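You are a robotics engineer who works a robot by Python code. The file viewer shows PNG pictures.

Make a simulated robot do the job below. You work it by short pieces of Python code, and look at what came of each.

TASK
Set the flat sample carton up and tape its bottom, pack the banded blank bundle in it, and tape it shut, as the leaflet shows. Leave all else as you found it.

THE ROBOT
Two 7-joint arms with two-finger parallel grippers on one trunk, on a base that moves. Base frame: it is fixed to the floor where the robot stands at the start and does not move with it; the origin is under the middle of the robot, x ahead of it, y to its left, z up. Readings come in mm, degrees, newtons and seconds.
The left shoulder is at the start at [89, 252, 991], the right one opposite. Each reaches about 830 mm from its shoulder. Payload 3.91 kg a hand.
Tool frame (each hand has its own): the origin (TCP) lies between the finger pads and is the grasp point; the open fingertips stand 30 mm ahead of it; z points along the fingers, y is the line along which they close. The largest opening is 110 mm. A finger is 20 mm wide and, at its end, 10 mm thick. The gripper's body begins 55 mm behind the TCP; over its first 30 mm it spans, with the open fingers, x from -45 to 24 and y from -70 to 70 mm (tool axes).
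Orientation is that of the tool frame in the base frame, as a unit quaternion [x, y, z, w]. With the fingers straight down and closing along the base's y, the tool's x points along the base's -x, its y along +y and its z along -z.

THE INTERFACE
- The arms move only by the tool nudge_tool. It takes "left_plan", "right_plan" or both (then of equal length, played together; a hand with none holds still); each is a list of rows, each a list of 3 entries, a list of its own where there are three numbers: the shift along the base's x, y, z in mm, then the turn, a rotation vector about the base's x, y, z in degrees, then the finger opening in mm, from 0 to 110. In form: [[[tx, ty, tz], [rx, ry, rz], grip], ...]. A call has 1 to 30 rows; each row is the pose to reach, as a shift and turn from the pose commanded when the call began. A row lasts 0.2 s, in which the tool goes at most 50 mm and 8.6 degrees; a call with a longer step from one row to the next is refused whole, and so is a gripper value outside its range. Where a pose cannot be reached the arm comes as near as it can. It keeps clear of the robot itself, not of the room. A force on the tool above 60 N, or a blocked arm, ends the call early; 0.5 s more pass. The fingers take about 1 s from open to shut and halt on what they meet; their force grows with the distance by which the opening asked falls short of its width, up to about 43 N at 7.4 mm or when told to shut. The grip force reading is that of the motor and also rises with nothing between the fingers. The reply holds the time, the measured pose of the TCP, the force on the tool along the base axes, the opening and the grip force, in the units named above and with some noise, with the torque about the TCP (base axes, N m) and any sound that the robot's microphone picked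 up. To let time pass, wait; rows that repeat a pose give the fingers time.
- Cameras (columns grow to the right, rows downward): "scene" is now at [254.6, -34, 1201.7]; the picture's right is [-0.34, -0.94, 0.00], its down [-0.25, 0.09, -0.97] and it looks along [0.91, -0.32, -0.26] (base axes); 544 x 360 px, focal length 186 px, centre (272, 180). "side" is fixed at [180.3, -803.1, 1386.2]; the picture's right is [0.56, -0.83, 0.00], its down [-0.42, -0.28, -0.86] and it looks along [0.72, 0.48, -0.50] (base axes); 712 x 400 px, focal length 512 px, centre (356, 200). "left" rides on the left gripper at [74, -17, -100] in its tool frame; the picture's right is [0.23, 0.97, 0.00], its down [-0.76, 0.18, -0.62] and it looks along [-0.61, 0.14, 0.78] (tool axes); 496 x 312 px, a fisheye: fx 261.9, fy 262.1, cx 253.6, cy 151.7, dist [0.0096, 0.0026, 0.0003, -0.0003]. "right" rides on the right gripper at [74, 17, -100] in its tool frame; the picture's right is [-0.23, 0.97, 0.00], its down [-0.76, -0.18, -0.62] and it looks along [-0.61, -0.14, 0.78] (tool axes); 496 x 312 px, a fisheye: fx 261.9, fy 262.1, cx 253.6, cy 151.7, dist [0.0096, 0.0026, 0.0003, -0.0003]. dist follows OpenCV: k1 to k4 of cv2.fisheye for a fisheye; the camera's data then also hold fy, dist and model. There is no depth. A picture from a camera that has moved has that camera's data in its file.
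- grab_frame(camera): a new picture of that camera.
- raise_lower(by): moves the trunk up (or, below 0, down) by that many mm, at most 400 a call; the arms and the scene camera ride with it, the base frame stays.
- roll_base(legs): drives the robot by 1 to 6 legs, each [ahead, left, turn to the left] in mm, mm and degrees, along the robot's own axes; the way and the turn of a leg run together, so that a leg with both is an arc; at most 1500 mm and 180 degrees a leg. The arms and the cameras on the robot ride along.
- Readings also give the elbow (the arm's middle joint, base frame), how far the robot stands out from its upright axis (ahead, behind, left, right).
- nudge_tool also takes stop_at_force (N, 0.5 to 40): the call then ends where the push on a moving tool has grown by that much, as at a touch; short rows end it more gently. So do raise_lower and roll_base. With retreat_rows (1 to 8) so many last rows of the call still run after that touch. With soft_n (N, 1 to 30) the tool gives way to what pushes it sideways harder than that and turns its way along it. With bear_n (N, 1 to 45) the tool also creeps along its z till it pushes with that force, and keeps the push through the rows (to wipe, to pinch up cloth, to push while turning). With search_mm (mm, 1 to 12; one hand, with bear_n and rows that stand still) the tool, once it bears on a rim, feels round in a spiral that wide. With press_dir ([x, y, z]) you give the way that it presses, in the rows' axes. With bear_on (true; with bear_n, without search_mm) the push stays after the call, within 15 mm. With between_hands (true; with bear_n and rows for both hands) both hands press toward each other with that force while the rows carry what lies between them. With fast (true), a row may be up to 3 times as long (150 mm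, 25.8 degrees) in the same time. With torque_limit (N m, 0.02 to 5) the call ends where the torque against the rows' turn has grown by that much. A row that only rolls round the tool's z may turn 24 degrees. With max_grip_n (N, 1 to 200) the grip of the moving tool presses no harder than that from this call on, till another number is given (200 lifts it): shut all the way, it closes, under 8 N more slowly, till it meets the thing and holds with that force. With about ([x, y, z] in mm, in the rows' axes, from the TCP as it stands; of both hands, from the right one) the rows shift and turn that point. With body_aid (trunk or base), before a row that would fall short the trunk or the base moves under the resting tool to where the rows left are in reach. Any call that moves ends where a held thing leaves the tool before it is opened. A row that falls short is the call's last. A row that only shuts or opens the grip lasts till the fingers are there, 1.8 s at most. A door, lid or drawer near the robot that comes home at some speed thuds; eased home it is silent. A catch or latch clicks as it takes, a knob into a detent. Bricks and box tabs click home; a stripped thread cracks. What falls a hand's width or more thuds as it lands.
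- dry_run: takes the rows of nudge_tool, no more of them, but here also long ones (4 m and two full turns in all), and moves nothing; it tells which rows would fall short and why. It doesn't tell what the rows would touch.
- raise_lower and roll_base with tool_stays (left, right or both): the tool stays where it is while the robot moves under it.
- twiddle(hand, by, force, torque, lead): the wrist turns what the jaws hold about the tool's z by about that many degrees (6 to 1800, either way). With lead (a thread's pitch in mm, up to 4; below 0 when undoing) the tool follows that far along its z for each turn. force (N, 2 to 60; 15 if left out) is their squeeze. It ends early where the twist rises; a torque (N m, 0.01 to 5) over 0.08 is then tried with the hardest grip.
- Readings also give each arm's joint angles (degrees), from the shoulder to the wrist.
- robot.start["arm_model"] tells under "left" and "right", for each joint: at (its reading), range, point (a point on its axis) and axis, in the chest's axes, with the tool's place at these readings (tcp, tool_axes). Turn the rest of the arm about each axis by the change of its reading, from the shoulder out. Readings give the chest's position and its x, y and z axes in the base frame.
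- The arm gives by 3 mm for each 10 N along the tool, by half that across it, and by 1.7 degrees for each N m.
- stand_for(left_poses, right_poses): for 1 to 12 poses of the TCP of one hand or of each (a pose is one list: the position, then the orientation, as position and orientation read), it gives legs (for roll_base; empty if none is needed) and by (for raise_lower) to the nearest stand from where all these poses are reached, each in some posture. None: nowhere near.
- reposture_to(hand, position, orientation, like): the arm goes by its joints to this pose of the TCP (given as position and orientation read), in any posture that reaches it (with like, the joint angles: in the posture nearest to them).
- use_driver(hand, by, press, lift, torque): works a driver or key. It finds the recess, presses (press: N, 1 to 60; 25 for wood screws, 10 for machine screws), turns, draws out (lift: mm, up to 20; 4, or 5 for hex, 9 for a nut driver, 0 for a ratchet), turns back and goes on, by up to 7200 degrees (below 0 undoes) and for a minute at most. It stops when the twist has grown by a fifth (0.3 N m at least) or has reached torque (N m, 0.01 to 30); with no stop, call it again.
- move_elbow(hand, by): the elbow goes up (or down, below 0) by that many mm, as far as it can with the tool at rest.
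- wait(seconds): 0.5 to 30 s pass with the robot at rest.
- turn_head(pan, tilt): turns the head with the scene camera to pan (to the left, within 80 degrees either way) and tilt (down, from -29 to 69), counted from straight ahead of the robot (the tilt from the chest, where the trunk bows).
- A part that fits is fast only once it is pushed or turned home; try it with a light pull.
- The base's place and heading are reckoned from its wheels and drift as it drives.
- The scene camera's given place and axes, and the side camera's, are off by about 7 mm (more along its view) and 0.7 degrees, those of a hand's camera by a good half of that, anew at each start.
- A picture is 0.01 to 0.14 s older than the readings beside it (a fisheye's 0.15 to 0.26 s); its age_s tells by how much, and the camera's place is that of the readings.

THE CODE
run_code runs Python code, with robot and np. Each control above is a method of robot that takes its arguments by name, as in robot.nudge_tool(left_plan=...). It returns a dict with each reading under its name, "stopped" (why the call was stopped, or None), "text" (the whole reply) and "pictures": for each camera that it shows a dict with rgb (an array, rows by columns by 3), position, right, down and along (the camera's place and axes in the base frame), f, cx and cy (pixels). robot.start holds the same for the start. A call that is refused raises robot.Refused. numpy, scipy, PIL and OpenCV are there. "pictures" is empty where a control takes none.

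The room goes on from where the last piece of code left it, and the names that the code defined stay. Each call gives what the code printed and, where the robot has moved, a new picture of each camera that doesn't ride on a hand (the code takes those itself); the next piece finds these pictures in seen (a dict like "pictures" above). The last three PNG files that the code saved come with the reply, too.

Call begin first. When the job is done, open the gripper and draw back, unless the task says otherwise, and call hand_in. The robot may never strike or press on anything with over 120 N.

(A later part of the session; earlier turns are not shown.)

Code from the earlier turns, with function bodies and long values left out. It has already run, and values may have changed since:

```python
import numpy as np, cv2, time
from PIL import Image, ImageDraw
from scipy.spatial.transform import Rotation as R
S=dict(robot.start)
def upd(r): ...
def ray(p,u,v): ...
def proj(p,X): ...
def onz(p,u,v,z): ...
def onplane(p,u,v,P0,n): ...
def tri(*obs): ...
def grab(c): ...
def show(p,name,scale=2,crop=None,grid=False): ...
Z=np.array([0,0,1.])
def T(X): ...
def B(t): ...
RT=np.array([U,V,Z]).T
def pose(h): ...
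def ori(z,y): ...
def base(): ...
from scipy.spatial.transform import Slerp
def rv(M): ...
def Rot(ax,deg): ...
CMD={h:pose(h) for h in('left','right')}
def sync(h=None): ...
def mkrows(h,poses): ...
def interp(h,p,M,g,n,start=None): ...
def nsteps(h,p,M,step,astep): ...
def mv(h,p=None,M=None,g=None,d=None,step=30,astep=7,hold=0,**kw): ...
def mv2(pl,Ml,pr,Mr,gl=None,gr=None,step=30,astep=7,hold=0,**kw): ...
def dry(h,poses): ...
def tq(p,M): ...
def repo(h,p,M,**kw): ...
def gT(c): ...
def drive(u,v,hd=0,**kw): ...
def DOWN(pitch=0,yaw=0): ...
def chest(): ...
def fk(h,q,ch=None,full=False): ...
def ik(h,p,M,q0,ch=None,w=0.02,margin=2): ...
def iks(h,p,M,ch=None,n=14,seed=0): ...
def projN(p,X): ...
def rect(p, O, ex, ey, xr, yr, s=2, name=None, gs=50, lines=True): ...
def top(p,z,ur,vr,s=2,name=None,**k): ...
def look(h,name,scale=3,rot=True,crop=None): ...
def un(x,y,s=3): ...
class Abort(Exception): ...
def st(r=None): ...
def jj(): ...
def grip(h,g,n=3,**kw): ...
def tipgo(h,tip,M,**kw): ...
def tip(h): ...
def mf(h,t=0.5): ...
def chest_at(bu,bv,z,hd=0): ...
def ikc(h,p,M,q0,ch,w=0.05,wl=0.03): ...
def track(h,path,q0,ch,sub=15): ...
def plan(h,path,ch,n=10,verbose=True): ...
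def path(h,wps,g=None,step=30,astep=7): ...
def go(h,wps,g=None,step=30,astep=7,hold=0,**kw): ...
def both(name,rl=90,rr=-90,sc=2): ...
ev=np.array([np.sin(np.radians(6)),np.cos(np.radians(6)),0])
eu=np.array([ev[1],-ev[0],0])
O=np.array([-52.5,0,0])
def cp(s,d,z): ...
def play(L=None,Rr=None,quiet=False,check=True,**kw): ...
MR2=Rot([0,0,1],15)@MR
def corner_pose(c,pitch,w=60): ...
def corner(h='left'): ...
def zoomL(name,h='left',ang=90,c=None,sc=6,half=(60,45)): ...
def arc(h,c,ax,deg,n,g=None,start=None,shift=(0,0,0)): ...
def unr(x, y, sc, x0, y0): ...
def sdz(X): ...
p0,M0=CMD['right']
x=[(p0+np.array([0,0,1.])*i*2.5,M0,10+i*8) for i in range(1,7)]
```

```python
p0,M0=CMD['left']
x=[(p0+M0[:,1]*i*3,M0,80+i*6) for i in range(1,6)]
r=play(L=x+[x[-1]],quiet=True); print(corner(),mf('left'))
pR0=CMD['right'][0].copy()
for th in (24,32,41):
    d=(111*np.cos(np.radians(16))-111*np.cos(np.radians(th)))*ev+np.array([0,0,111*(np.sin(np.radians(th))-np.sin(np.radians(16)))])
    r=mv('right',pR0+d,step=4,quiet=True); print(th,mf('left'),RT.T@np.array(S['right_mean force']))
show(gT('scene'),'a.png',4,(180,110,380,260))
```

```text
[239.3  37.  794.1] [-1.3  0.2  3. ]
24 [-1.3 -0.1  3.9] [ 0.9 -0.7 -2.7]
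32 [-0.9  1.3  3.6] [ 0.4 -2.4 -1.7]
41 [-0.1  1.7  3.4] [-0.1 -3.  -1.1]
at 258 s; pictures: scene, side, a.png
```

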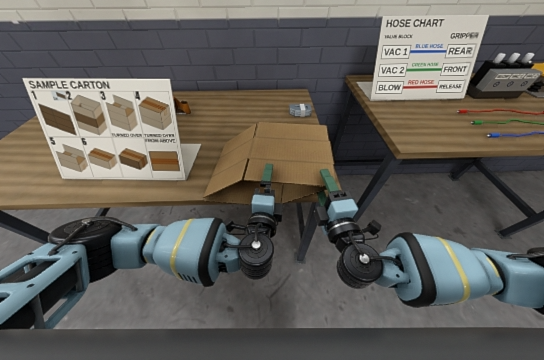

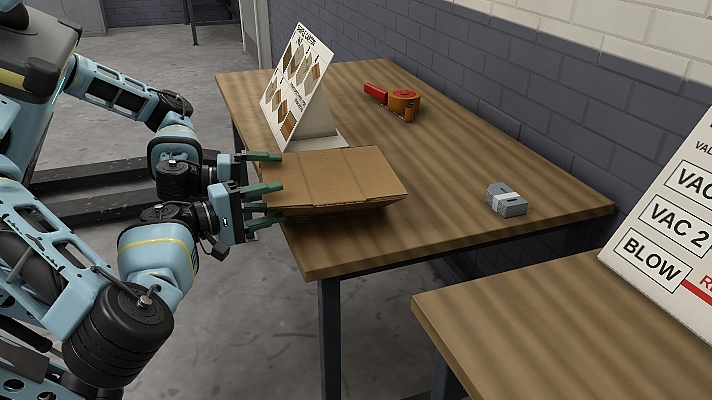

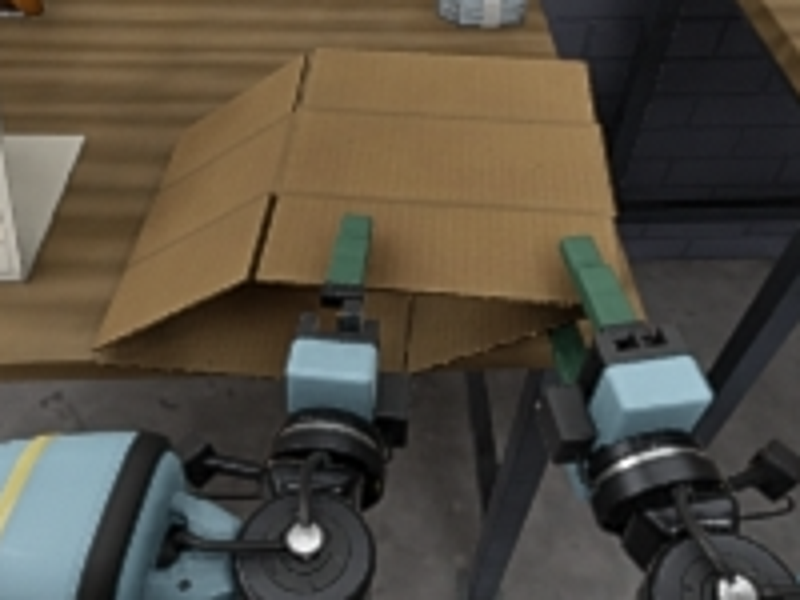

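```python
for th in (32,24):
    d=(111*np.cos(np.radians(16))-111*np.cos(np.radians(th)))*ev+np.array([0,0,111*(np.sin(np.radians(th))-np.sin(np.radians(16)))])
    r=mv('right',pR0+d,g=80 if th<30 else 70,step=4,quiet=True); print(th,mf('left'),RT.T@np.array(S['right_mean force']))
s_=gT('scene'); rect(s_,O+16*eu,ev,(0,0,1),(470,20),(920,760),3,'a.png',gs=20,lines=False)
```

```text
32 [0.1 0.8 3.4] [-0.   0.  -1.6]
24 [0.5 1.  3. ] [-0.2 -0.  -0.6]
at 261 s; pictures: scene, side, a.png
```

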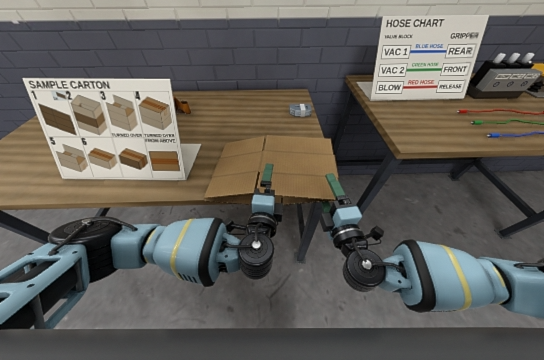

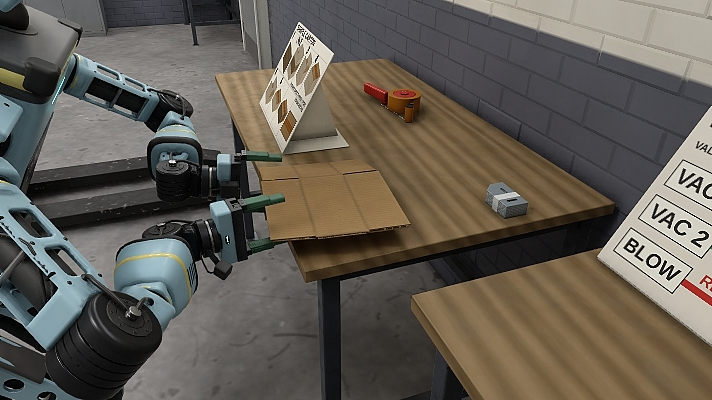

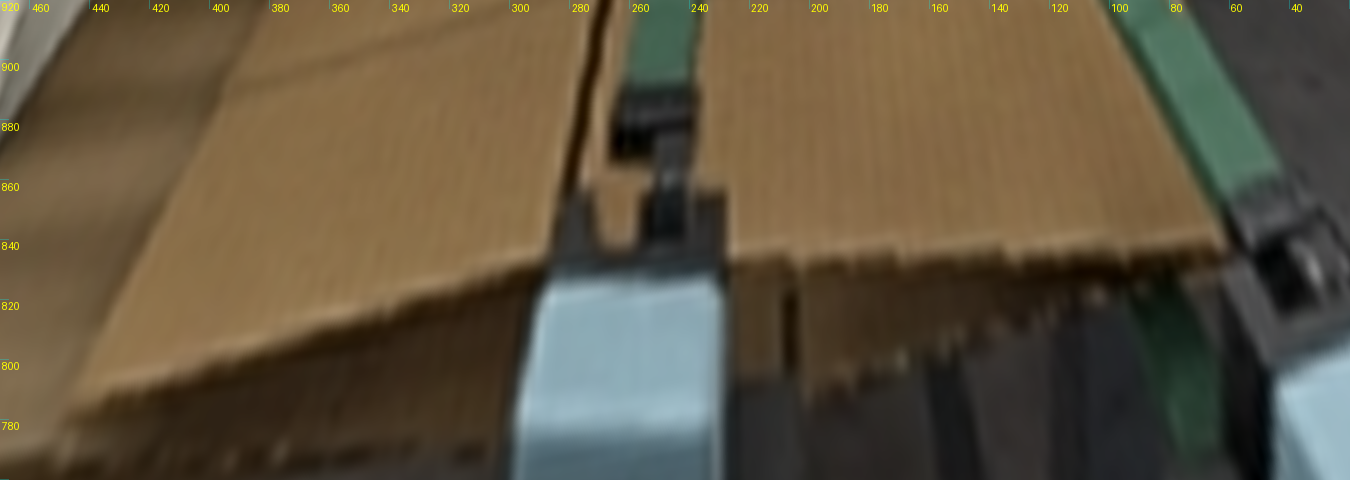

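```python
r=mv('right',d=(0,0,-12),step=4,quiet=True)
r=mv('right',d=-80*eu-15*ev,step=15,quiet=True)
r=mv('left',d=(0,0,14),step=4,hold=2,quiet=True); print(corner(),mf('left'))
r=mv('left',d=-70*eu+30*ev,step=12,hold=2,quiet=True)
pl=gT('left'); pr=gT('right'); s_=gT('scene')
W=Image.new('RGB',(1350,900))
for i,p in enumerate((pl,pr,s_)): W.paste(rect(p,O+16*eu,ev,(0,0,1),(470,20),(860,760),3,gs=20,lines=False),(0,300*i))
W.save('a.png')
```

```text
off left [-1.8  3.6  0. ] 0.2
[240.8  37.6 807.5] [-0.5 -0.1  0. ]
at 267 s; pictures: scene, side, a.png
```

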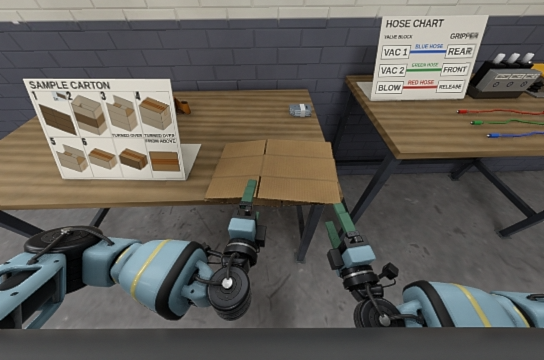

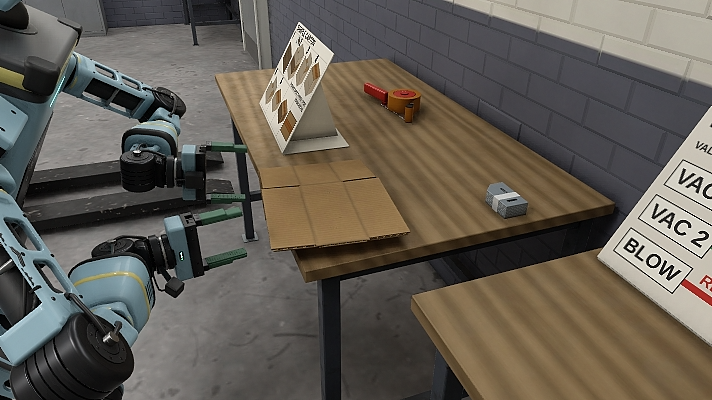

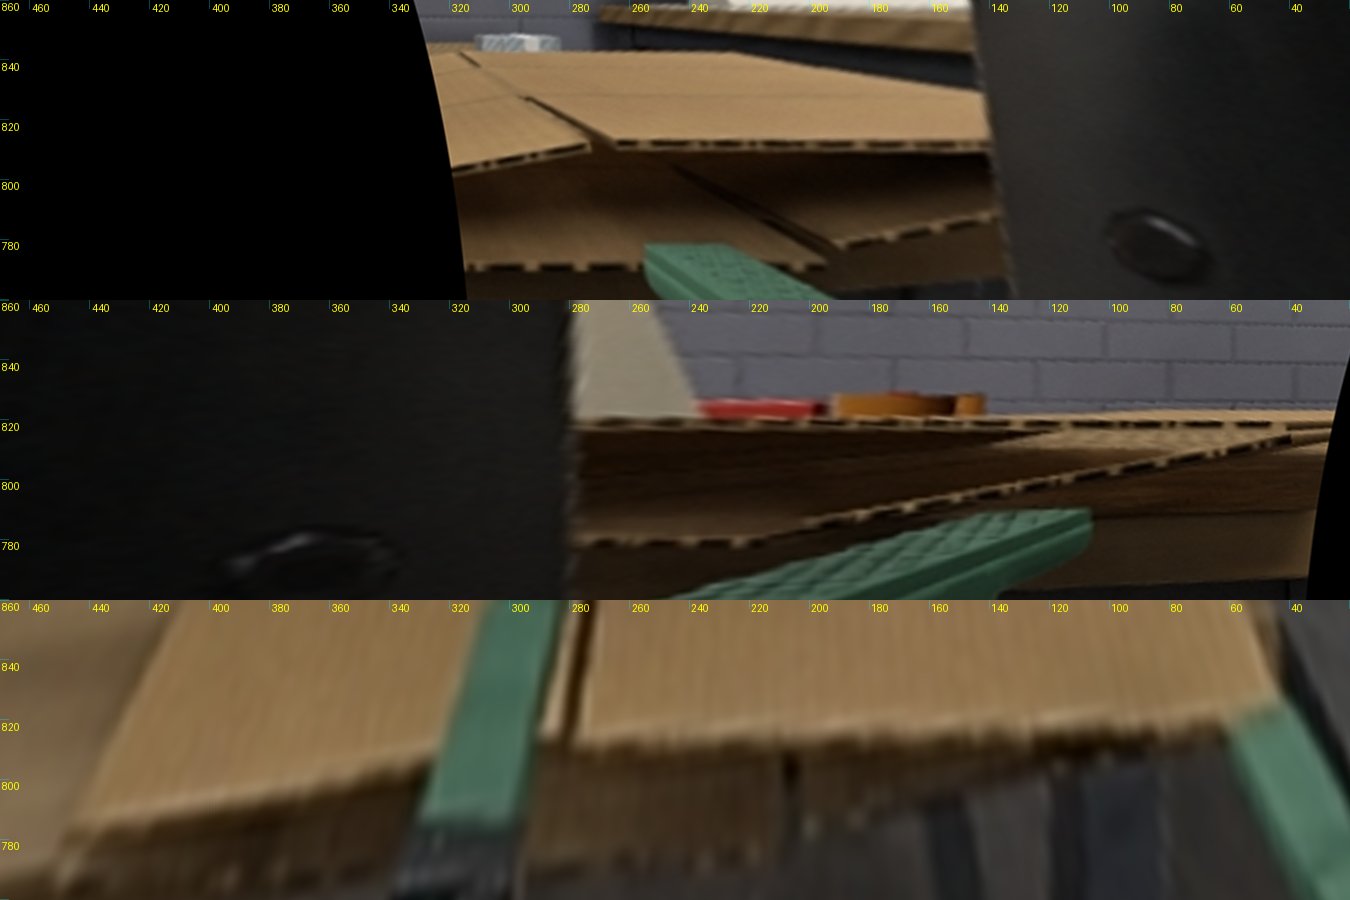

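```python
def rr(p,s,z,d=16): x,y=proj(p,cp(s,d,z)); return (p,x,y)
print('bot slot',sdz(tri(rr(pl,192,777),rr(pr,203,785))[0]),tri(rr(pl,192,777),rr(pr,203,785))[1])
print('bot long',sdz(tri(rr(pl,195,771),rr(pr,214,779))[0]))
print('top slot',sdz(tri(rr(pl,273,811),rr(s_,285,810))[0]))
print('D',sdz(tri(rr(pr,42,818),rr(s_,50,821))[0]))
sd_=gT('side')
W=Image.new('RGB',(1500,660))
for i,p in enumerate((s_,sd_)): W.paste(rect(p,O+np.array([0,0,818]),ev,eu,(470,-30),(400,-40),1.5,gs=20,lines=False),(750*i,0))
W.save('a.png')
```

```text
bot slot [197.3  10.8 783.1] [3.2, 3.2]
bot long [203.    7.7 778.5]
top slot [280.2   8.8 815.7]
D [ 46.4  20.8 816.5]
at 267 s; pictures: a.png
```

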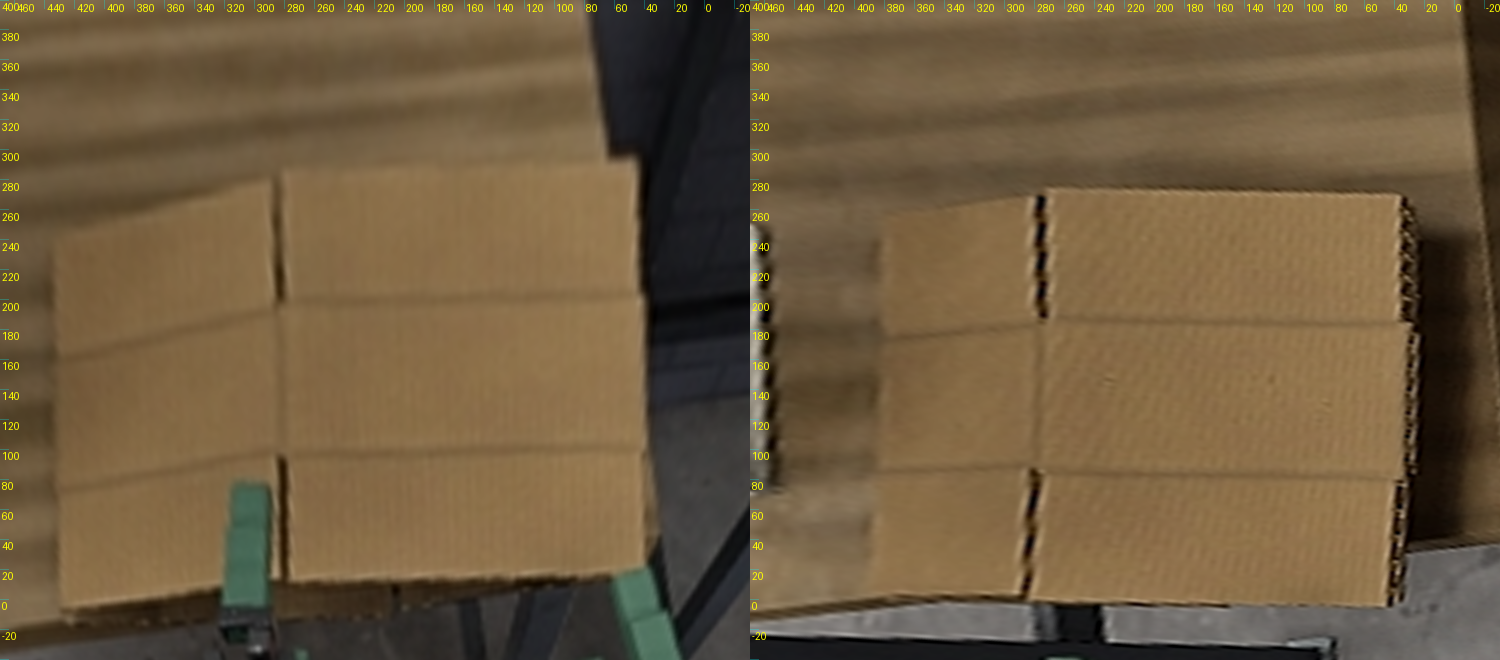

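```python
nS=np.sin(np.radians(12.5))*ev+np.cos(np.radians(12.5))*Z
ML1=Rot(nS,-8)@ori(eu,nS)
def cpose(c,M,w,sgn=1): return np.array(c)-30*M[:,2]+sgn*w/2*M[:,1],M
r=mv('left',*cpose(cp(312,-15,805.5),ML1,26),g=26,step=10,hold=4,quiet=True); print(corner())
r=mv('left',*cpose(cp(310,2,805.5),ML1,26),step=6,hold=2,quiet=True); print(corner())
zoomL('a.png',sc=4)
r=mv('left',*cpose(cp(307,42,805.5),ML1,26),step=4,stop_at_force=2); print(corner())
zoomL('b.png',sc=4)
```

```text
[309.9 -15.1 803.8]
[310.9   3.4 806. ]
  >> stops so far: 1
L [ -6.1 311.4 817.1] z [0.97, -0.24, 0.04] y [0.02, 0.22, 0.98] F [ 0.2 -0.2 -0.1] w 26.2 g 0.1
R [-112.    67.8  843.1] z [0.99, 0.16, -0.0] y [-0.0, -0.0, -1.0] F [ 0.4 -0.1 -0.4] w 80.4 g 0.0
[307.7  43.3 805.4]
at 273 s; pictures: scene, side, a.png, b.png
```

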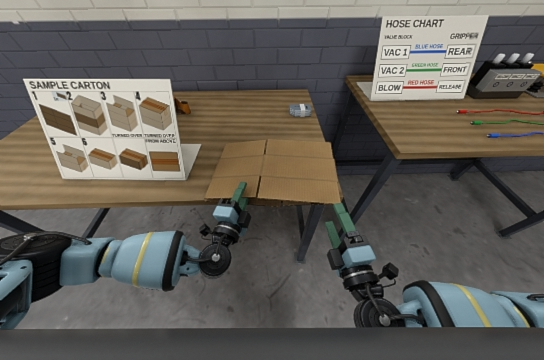

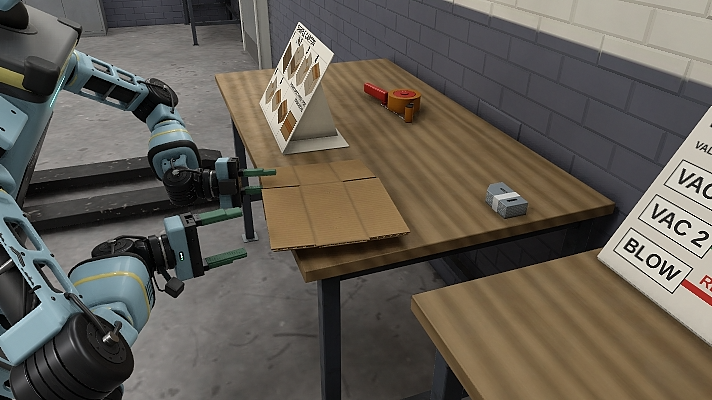

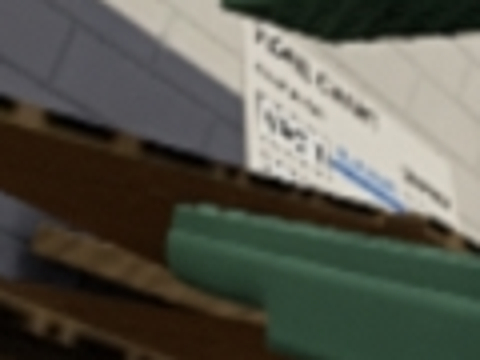

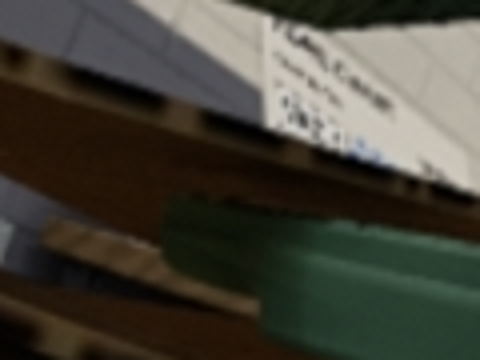

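```python
r=grip('left',0,quiet=True); print(S['left_width'])
r=mv('left',d=(0,0,28),step=5,hold=2); print(RT.T@np.array(S['left_torque'])*100)
MR1=Rot(nS,10)@ori(eu,-nS)
r=mv('right',cp(115,-60,825),MR1,g=26,step=15,hold=3,quiet=True)
pr=gT('right'); rect(pr,O+9*eu,ev,(0,0,1),(260,20),(880,790),4,'a.png',gs=10,lines=False)
```

```text
2.5
  >> left_mean force: [0.37, 0.42, -0.84]
  >> right_mean force: [0.93, 0.02, 0.36]
  >> stops so far: 1
L [ -7.3 312.1 845.9] z [0.97, -0.24, 0.03] y [0.02, 0.21, 0.98] F [0.3 0.6 0. ] w 2.5 g 43.5
R [-112.    67.8  843. ] z [0.99, 0.16, -0.0] y [-0.0, -0.0, -1.0] F [-0.  -0.1  0. ] w 80.4 g 0.0
[1.8 2.6 2. ]
at 278 s; pictures: scene, side, a.png
```

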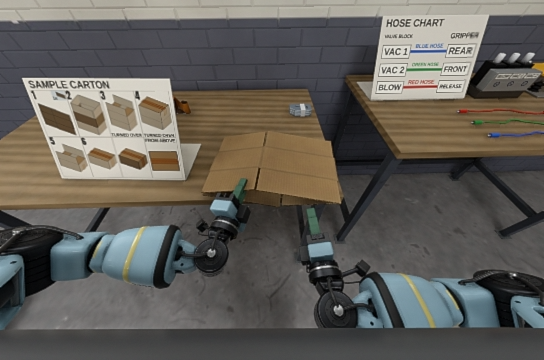

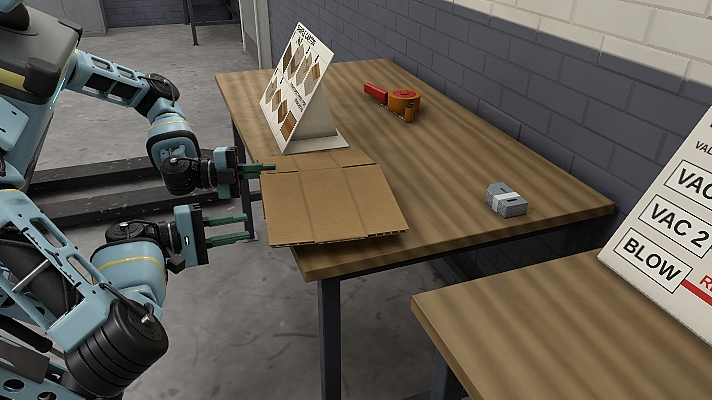

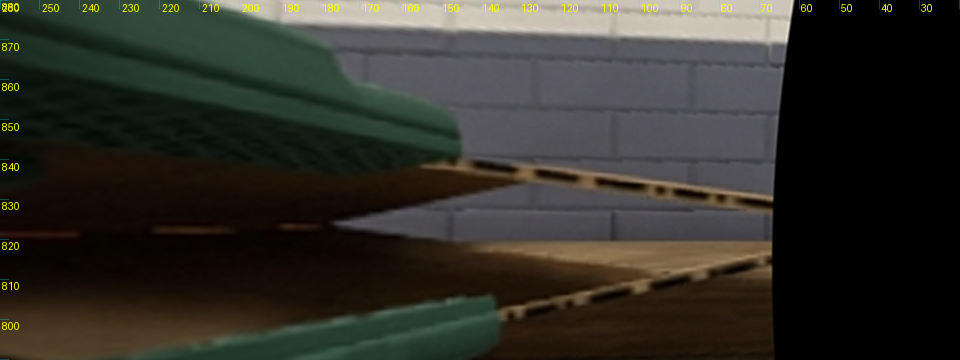

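```python
r=mv('left',d=(0,0,20),step=5,hold=2,quiet=True)
r=mv('right',cp(128,-38,822),MR1,step=10,hold=3,quiet=True)
pr=gT('right'); rect(pr,O+9*eu,ev,(0,0,1),(260,20),(880,790),4,'a.png',gs=10,lines=False); st()
```

```text
L [ -8.  310.1 864.9] z [0.97, -0.24, 0.03] y [0.02, 0.21, 0.98] F [-0.3 -0.2 -1.6] w 2.5 g 43.0
R [-75.4 130.2 822. ] z [1.0, 0.06, -0.04] y [-0.02, -0.21, -0.98] F [-1.   1.5  0.1] w 26.3 g 0.0
at 281 s; pictures: scene, side, a.png
```

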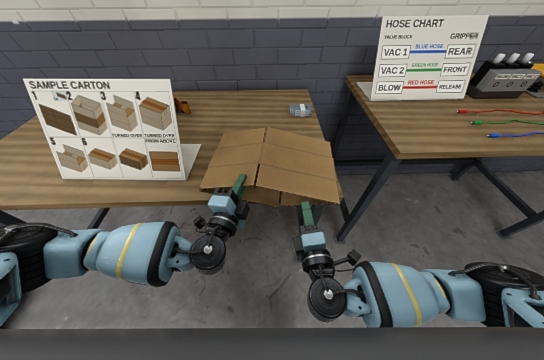

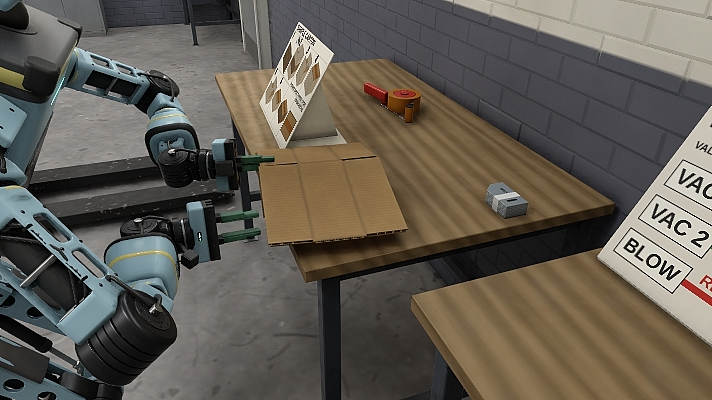

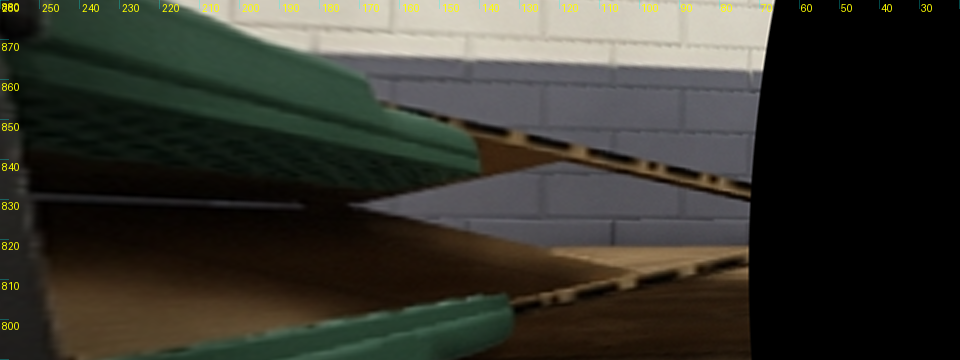

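```python
r=mv('right',cp(124,-38,807),MR1,g=22,step=10,hold=2,quiet=True)
r=mv('right',cp(130,11,806),MR1,step=4,stop_at_force=2.5)
r=grip('right',0)
r=mv2(CMD['left'][0]+[0,0,15],None,CMD['right'][0]+[0,0,40],None,step=5,hold=2)
pl,pr=both('a.png',90,-90,1.5)
print(sdz(pose('left')[0]),sdz(pose('right')[0]))
```

```text
>> stops so far: 1
L [ -8.  310.1 864.9] z [0.97, -0.24, 0.03] y [0.02, 0.21, 0.98] F [ 0.   0.1 -2.1] w 2.5 g 43.2
R [-28.2 126.9 804.8] z [1.0, 0.07, -0.04] y [-0.02, -0.21, -0.98] F [0.5 0.5 0.1] w 22.3 g 0.0
  >> left_mean force: [1.14, 1.34, -0.38]
  >> right_mean force: [-1.21, -1.29, -0.03]
  >> stops so far: 1
L [ -8.  311.8 865.7] z [0.97, -0.24, 0.03] y [0.02, 0.21, 0.98] F [-0.2  3.   0. ] w 2.5 g 42.9
R [-28.2 126.3 804.5] z [1.0, 0.07, -0.04] y [-0.03, -0.21, -0.98] F [-0.3 -2.  -0.9] w 2.4 g 43.0
  >> left_mean force: [4.56, 6.6, 0.43]
  >> right_mean force: [-4.15, -6.55, -1.66]
  >> stops so far: 1
L [ -5.3 313.4 881.5] z [0.97, -0.24, 0.04] y [0.02, 0.21, 0.98] F [-0.7  8.4  0. ] w 2.5 g 43.2
R [-28.5 126.3 844. ] z [1.0, 0.06, -0.05] y [-0.03, -0.21, -0.98] F [-0.2 -9.9 -1.5] w 2.4 g 42.9
[316.6  14.2 881.5] [128.1  10.7 844. ]
at 288 s; pictures: scene, side, a.png
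```

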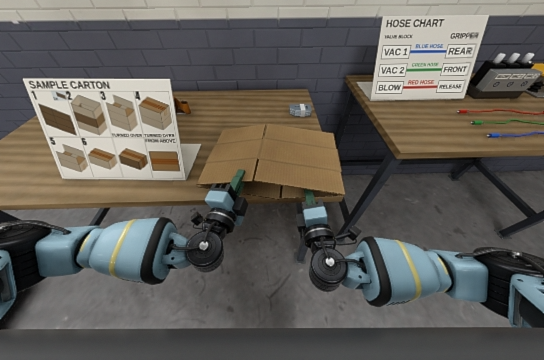

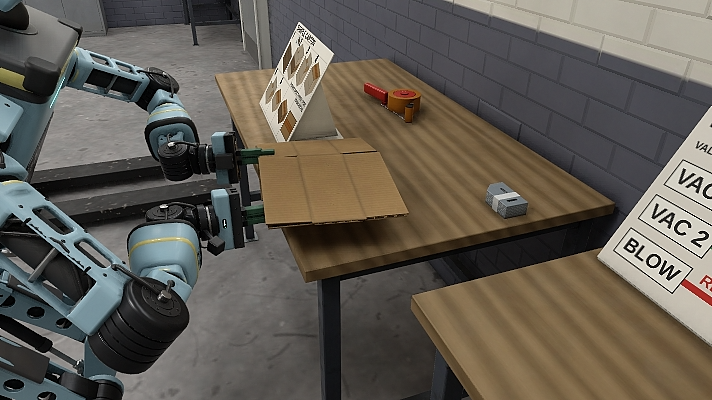

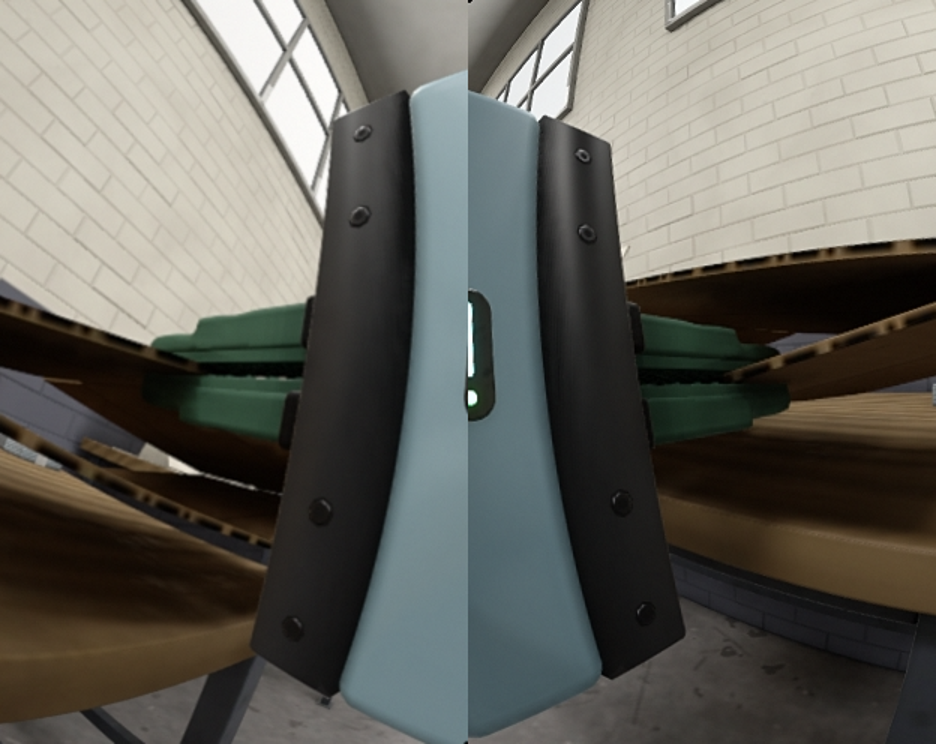

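```python
K=49.; LL=240.
ML0,MR0=CMD['left'][1].copy(),CMD['right'][1].copy()
dL,dR=14.,10.5
def tube(phi,psi,mid,Q=np.eye(3),k=K):
    es=-np.cos(np.radians(phi))*ev+np.sin(np.radians(phi))*Z; el=-np.cos(np.radians(psi))*ev+np.sin(np.radians(psi))*Z
    df=LL*el-k*es+(dR-dL)*eu; Rl=Rot(-eu,phi-12.5)
    return (np.array(mid)-Q@df/2,Q@Rl@ML0),(np.array(mid)+Q@df/2,Q@Rl@MR0)
print(Rot(-eu,30)@(-ev), -np.cos(np.radians(30))*ev+.5*Z)
def tubemove(a0,a1,n,**kw):
    L=[];Rr=[]
    for i in range(1,n+1):
        t=i/n; f=lambda j:np.array(a0[j],float)*(1-t)+np.array(a1[j],float)*t
        Q=Slerp([0,1],R.from_matrix([a0[3],a1[3]]))(t).as_matrix() if len(a0)>3 else np.eye(3)
        l,r_=tube(float(f(0)),float(f(1)),f(2),Q); L.append((*l,0)); Rr.append((*r_,0))
    return play(L,Rr,**kw)
def ft(ax=None):
    upd(robot.wait(seconds=0.5)); o=[]
    for h in('left','right'): o+=[h[0],RT.T@np.array(S[h+'_mean force']),np.round(RT.T@np.array(S[h+'_torque']),2).tolist()]
    print(*o)
mid0=(CMD['left'][0]+CMD['right'][0])/2; print(mid0, tube(12.5,-7,mid0)[0][0]-CMD['left'][0], tube(12.5,-7,mid0)[1][0]-CMD['right'][0])
```

```text
[-0.1 -0.9  0.5] [-0.1 -0.9  0.5]
[-17.7 219.5 863.1] [1.4 3.1 2.8] [-1.4 -3.1 -2.8]
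at 288 s; pictures: none, as the robot has not moved
```

```python
s0=(12.5,-5.7,mid0); s1=(20,-3,mid0+[0,0,15]); s2=(45,0,mid0+[0,0,40]); s3=(70,0,mid0+[0,0,55]); s4=(90,0,mid0+[0,0,60])
tubemove(s0,s1,4,quiet=True); ft()
tubemove(s1,s2,8,quiet=True); ft()
tubemove(s2,s3,8,quiet=True); ft()
tubemove(s3,s4,7,quiet=True); ft(); jj(); print(S['left_width'],S['right_width'])
```

```text
l [-0.6 -2.6 -0.7] [0.04, 0.14, -0.05] r [ 0.8  2.3 -0.7] [-0.02, 0.08, -0.01]
l [-0.  -0.4 -1.1] [0.17, 0.19, 0.0] r [-0.2  0.6  0.2] [-0.01, -0.03, 0.02]
l [ 0.2  1.2 -1.2] [0.21, 0.12, 0.07] r [-0.  -0.9  0.1] [0.0, -0.02, -0.1]
l [ 0.4  1.5 -1.4] [0.2, 0.19, 0.1] r [-0.2 -1.7 -0.3] [0.06, -0.07, -0.13]
qL [74.6, 37.2, -77.7, 125.7, -44.7, -75.4, 85.1] [-257.1  661.3  909.2] qR [97.2, 33.8, -103.4, 129.8, -18.8, -105.2, -79.6] [-188.9 -181.4  982.6]
2.5 2.4
at 297 s; pictures: scene, side
```

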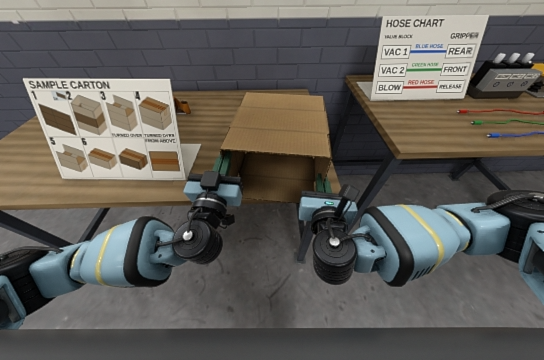

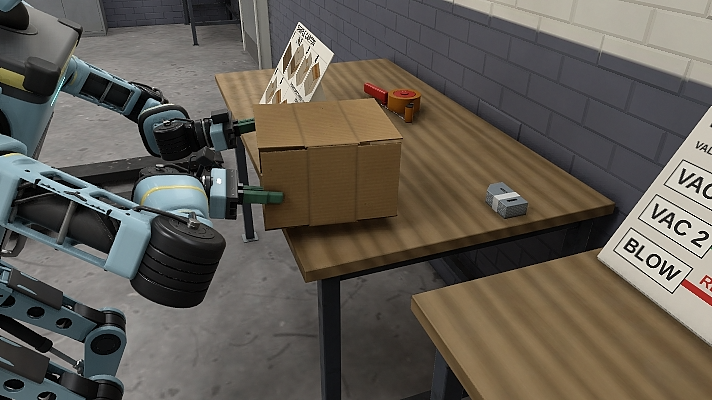

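```python
def genq(s):
    upd(robot.wait(seconds=1.0)); a_,b_=tube(s[0]-.5,s[1],s[2]),tube(s[0]+.5,s[1],s[2]); q=0
    for i,h in enumerate(('left','right')):
        F=RT.T@np.array(S[h+'_mean force']); Tq=RT.T@np.array(S[h+'_torque'])
        q+=Tq@(-eu)+F@(b_[i][0]-a_[i][0])/np.radians(1)/1000
    return round(q,3)
cur=s4; print(90,genq(cur))
for phi in (105,118,105,95,88):
    nx=(phi,0,s4[2]); tubemove(cur,nx,5,quiet=True); cur=nx; print(phi,genq(cur),RT.T@np.array(S['left_mean force']))
```

```text
90 -0.192
105 -0.142 [ 0.4  5.6 -1.5]
118 -0.187 [ 0.2  5.5 -1.2]
105 -0.132 [ 0.4  5.2 -1.1]
95 -0.034 [ 0.4  5.3 -0.9]
88 -0.039 [ 0.3  4.9 -0.7]
at 310 s; pictures: scene, side
```

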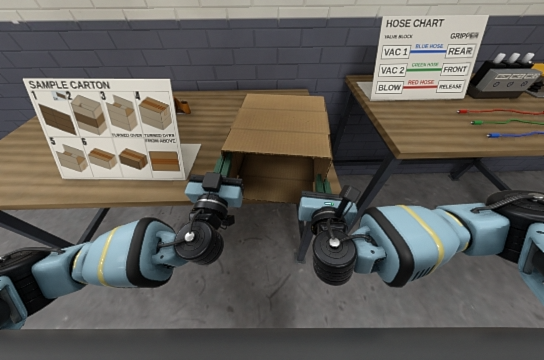

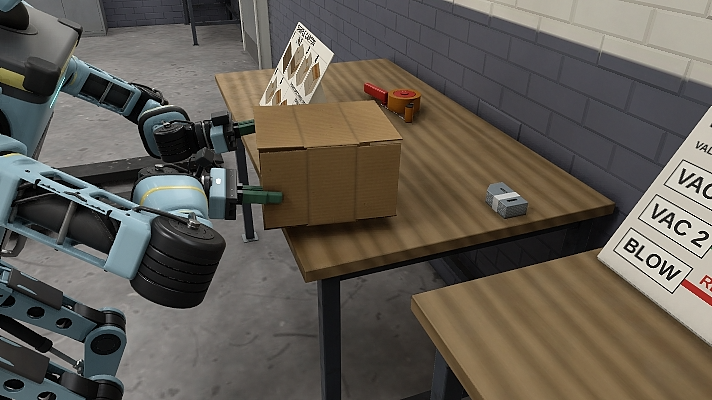

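```python
LL=242.
def genq2(s,n=4): return round(np.mean([genq(s) for i in range(n)]),3)
for phi in (125,100,90,80,90):
    nx=(phi,0,s4[2]); tubemove(cur,nx,max(4,int(abs(phi-cur[0])/4)),quiet=True); cur=nx; print(phi,genq2(cur,1 if phi>110 else 3),RT.T@np.array(S['left_mean force']))
jj()
```

```text
125 -0.236 [ 0.4  3.9 -1.6]
100 -0.037 [ 0.1  4.  -0.7]
90 -0.015 [ 0.3  3.3 -0.8]
80 0.032 [ 0.1  3.7 -0.2]
90 -0.003 [ 0.2  3.8 -0.6]
qL [73.9, 36.9, -77.4, 125.3, -45.5, -75.3, 85.6] [-256.9  659.8  900.8] qR [97.0, 33.9, -103.4, 130.3, -19.0, -105.6, -80.3] [-187.8 -182.9  984.4]
at 331 s; pictures: scene, side
```

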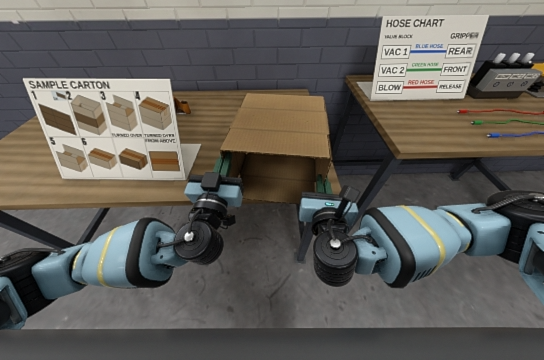

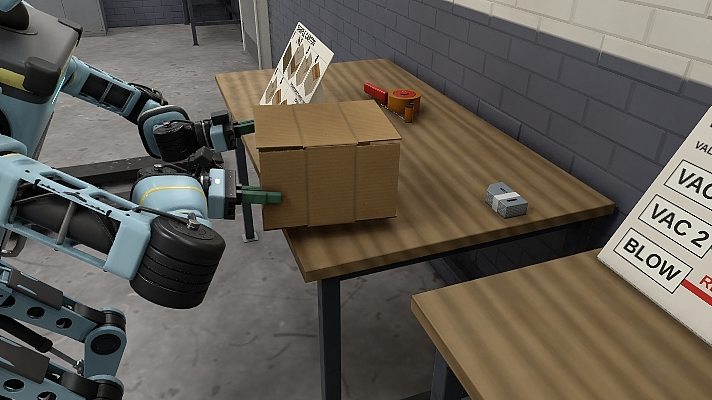

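```python
LL=243.5
r=upd(robot.raise_lower(by=110)); sync(); st(r); print(chest()[0])
r=drive(-400,215); st(r); jj()
PL,PR=CMD['left'],CMD['right']; midc=(PL[0]+PR[0])/2
def rigid(t_list):
    L=[];Rr=[]
    for mid,Q in t_list:
        L.append((mid+Q@(PL[0]-midc),Q@PL[1],0)); Rr.append((mid+Q@(PR[0]-midc),Q@PR[1],0))
    return L,Rr
Qf=Rot(Z,6)@Rot(ev,90); midf=np.array([150,205,1085.])
seq=[]
for t in np.linspace(0,1,25)[1:]:
    m=midc+(midf-midc)*np.array([t,t,min(1,t*2)]); seq.append((m,R.from_rotvec(R.from_matrix(Qf).as_rotvec()*t).as_matrix()))
L_,R_=rigid(seq)
print(robot.dry_run(left_plan=mkrows('left',L_),right_plan=mkrows('right',R_))['text']); print(L_[-1][0],R_[-1][0])
```

```text
>> stops so far: 1
L [  -2.5  340.1 1055.5] z [0.98, -0.1, 0.14] y [0.1, 0.99, -0.01] F [0.4 2.7 0.2] w 2.5 g 43.4
R [ -33.6   98.7 1007. ] z [0.98, -0.11, -0.17] y [-0.11, -0.99, 0.0] F [-0.  -2.4  0.5] w 2.5 g 42.7
[-513.8  228.6 1228.6]
base [-401.7  214.1    0. ] None
  >> stops so far: 1
L [ 122.8  325.2 1056.4] z [0.98, -0.1, 0.15] y [0.11, 0.99, -0.01] F [-0.   3.3  0.1] w 2.5 g 42.6
R [  92.2   83.9 1009.6] z [0.98, -0.11, -0.17] y [-0.11, -0.99, 0.0] F [-0.  -3.2 -0.4] w 2.5 g 42.8
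qL [27.6, 13.4, -34.4, 117.7, -46.6, -39.8, 55.1] [-282.4  523.9  909.4] qR [64.6, 34.0, -81.4, 122.9, -27.0, -92.2, -94.8] [-145.  -199.5 1033. ]
every row is in reach
[ 173.4  326.6 1082.4] [ 126.6   83.4 1087.6]
at 335 s; pictures: scene, side
```

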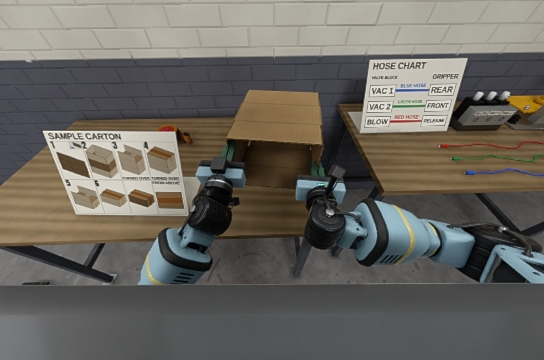

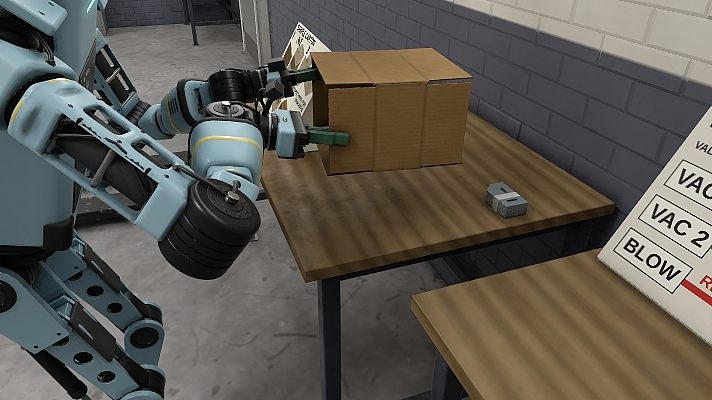

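```python
r=play(L_[:12],R_[:12]); jj()
r=play(L_[12:],R_[12:]); jj(); print(chest()[0])
```

```text
>> stops so far: 1
L [ 154.4  324.3 1096.8] z [0.8, -0.06, -0.6] y [0.05, 1.0, -0.02] F [-0.1  2.7 -0.1] w 2.5 g 42.5
R [ 105.9   84.9 1071.9] z [0.57, -0.06, -0.82] y [-0.06, -1.0, 0.03] F [-0.7 -4.6 -0.5] w 2.5 g 42.7
qL [55.5, 6.4, -29.8, 114.9, 1.6, -98.3, 29.7] [-136.9  489.8  982.4] qR [78.7, 28.3, -57.7, 116.5, 38.4, -108.0, -113.2] [ -87.2 -171.8 1098.7]
  >> stops so far: 1
L [ 174.7  325.4 1082.6] z [0.15, -0.0, -0.99] y [-0.0, 1.0, -0.0] F [-0.5  4.2 -1.1] w 2.5 g 43.3
R [ 127.4   83.1 1086.7] z [-0.17, -0.01, -0.99] y [0.0, -1.0, 0.01] F [ 0.  -5.5 -0.5] w 2.5 g 43.1
qL [84.9, 11.1, -45.4, 77.1, 49.7, -115.2, 44.7] [ -51.3  513.1 1124.7] qR [99.9, 21.3, -71.2, 75.0, 88.2, -110.9, -125.8] [ -47.5 -132.9 1199.5]
[-388.   213.  1229.5]
at 340 s; pictures: scene, side
```

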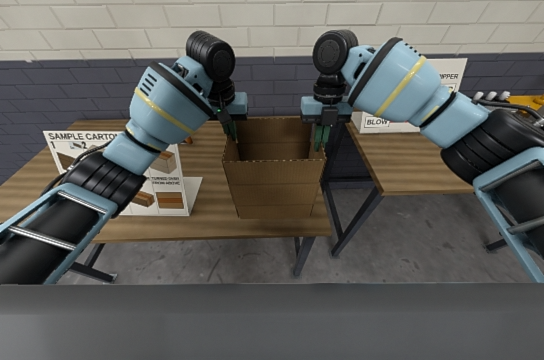

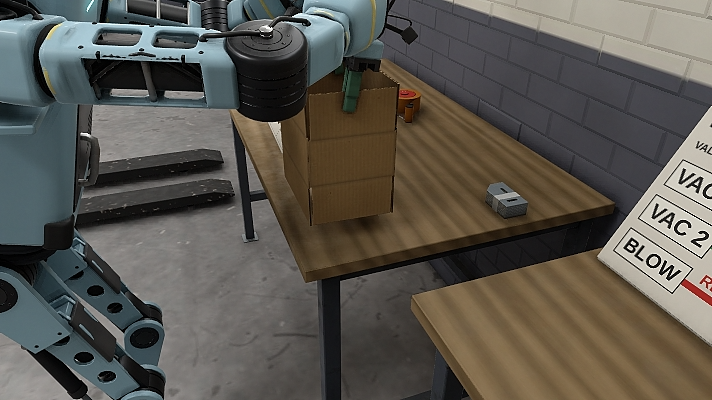

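```python
def d2(dl,dr=None,**kw):
    dr=dl if dr is None else dr
    return mv2(CMD['left'][0]+np.array(dl,float),None,CMD['right'][0]+np.array(dr,float),None,**kw)
r=d2((30,1,-25),(30,-1,-25),step=8,quiet=True)
r=d2((0,0,-30),step=2,stop_at_force=3)
r=d2((0,0,0),gl=24,gr=24,hold=3,quiet=True)
r=d2((-8,0,55),(10,0,55),step=10,hold=1)
pl,pr=both('a.png',180,0,1.5)
```

```text
STOPPED: stopped in row 9 (left hand): the force on the tool changed by as much as was asked; the commanded pose now li
  >> stops so far: 1
L [ 205.1  326.4 1044.4] z [0.15, -0.01, -0.99] y [0.0, 1.0, -0.01] F [0.5 2.5 0. ] w 2.5 g 43.3
R [ 156.5   83.3 1048. ] z [-0.17, -0.01, -0.99] y [-0.0, -1.0, 0.01] F [ 0.2 -1.8 -0.1] w 2.5 g 42.9
  >> stops so far: 1
L [ 196.4  324.6 1100.2] z [0.14, 0.0, -0.99] y [-0.01, 1.0, -0.0] F [-0.7 -0.5 -0.3] w 23.5 g 0.0
R [ 166.4   83.4 1103. ] z [-0.17, 0.0, -0.99] y [0.0, -1.0, -0.0] F [ 0.5 -1.5 -0.3] w 23.3 g 0.1
at 347 s; pictures: scene, side, a.png
```

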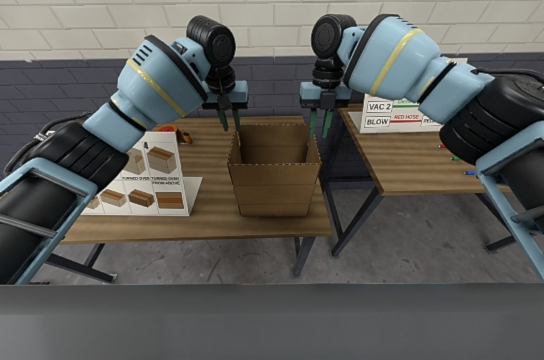

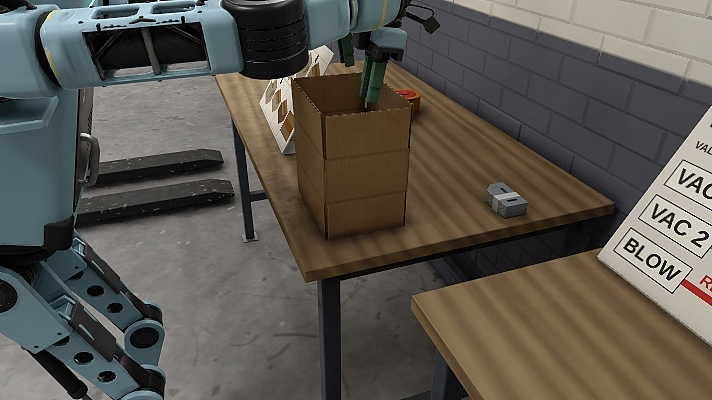

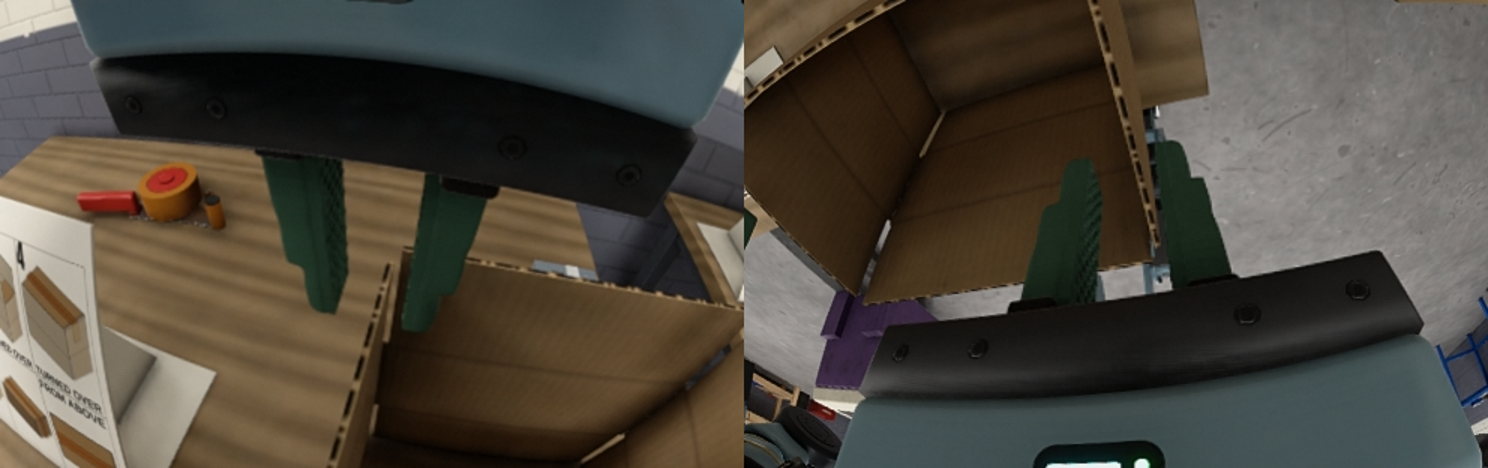

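```python
r=mv2((165,385,1130),DOWN(0,-90),(165,25,1130),DOWN(0,90),gl=0,gr=0,hold=2,quiet=True); jj()
s_=gT('scene'); sd_=gT('side'); pl=gT('left'); pr=gT('right')
W=Image.new('RGB',(1500,1000))
for i,p in enumerate((s_,sd_,pl,pr)): W.paste(top(p,1046,(65,265),(55,355),2.5,gs=20,lines=False),(750*(i%2),500*(i//2)))
W.save('a.png')
```

```text
qL [108.5, 25.4, -76.9, 73.6, 87.7, -104.6, -42.1] [ -59.3  583.8 1243.5] qR [111.3, 29.6, -81.8, 75.6, 91.6, -100.8, -43.8] [ -65.3 -175.  1257.4]
at 350 s; pictures: scene, side, a.png
```

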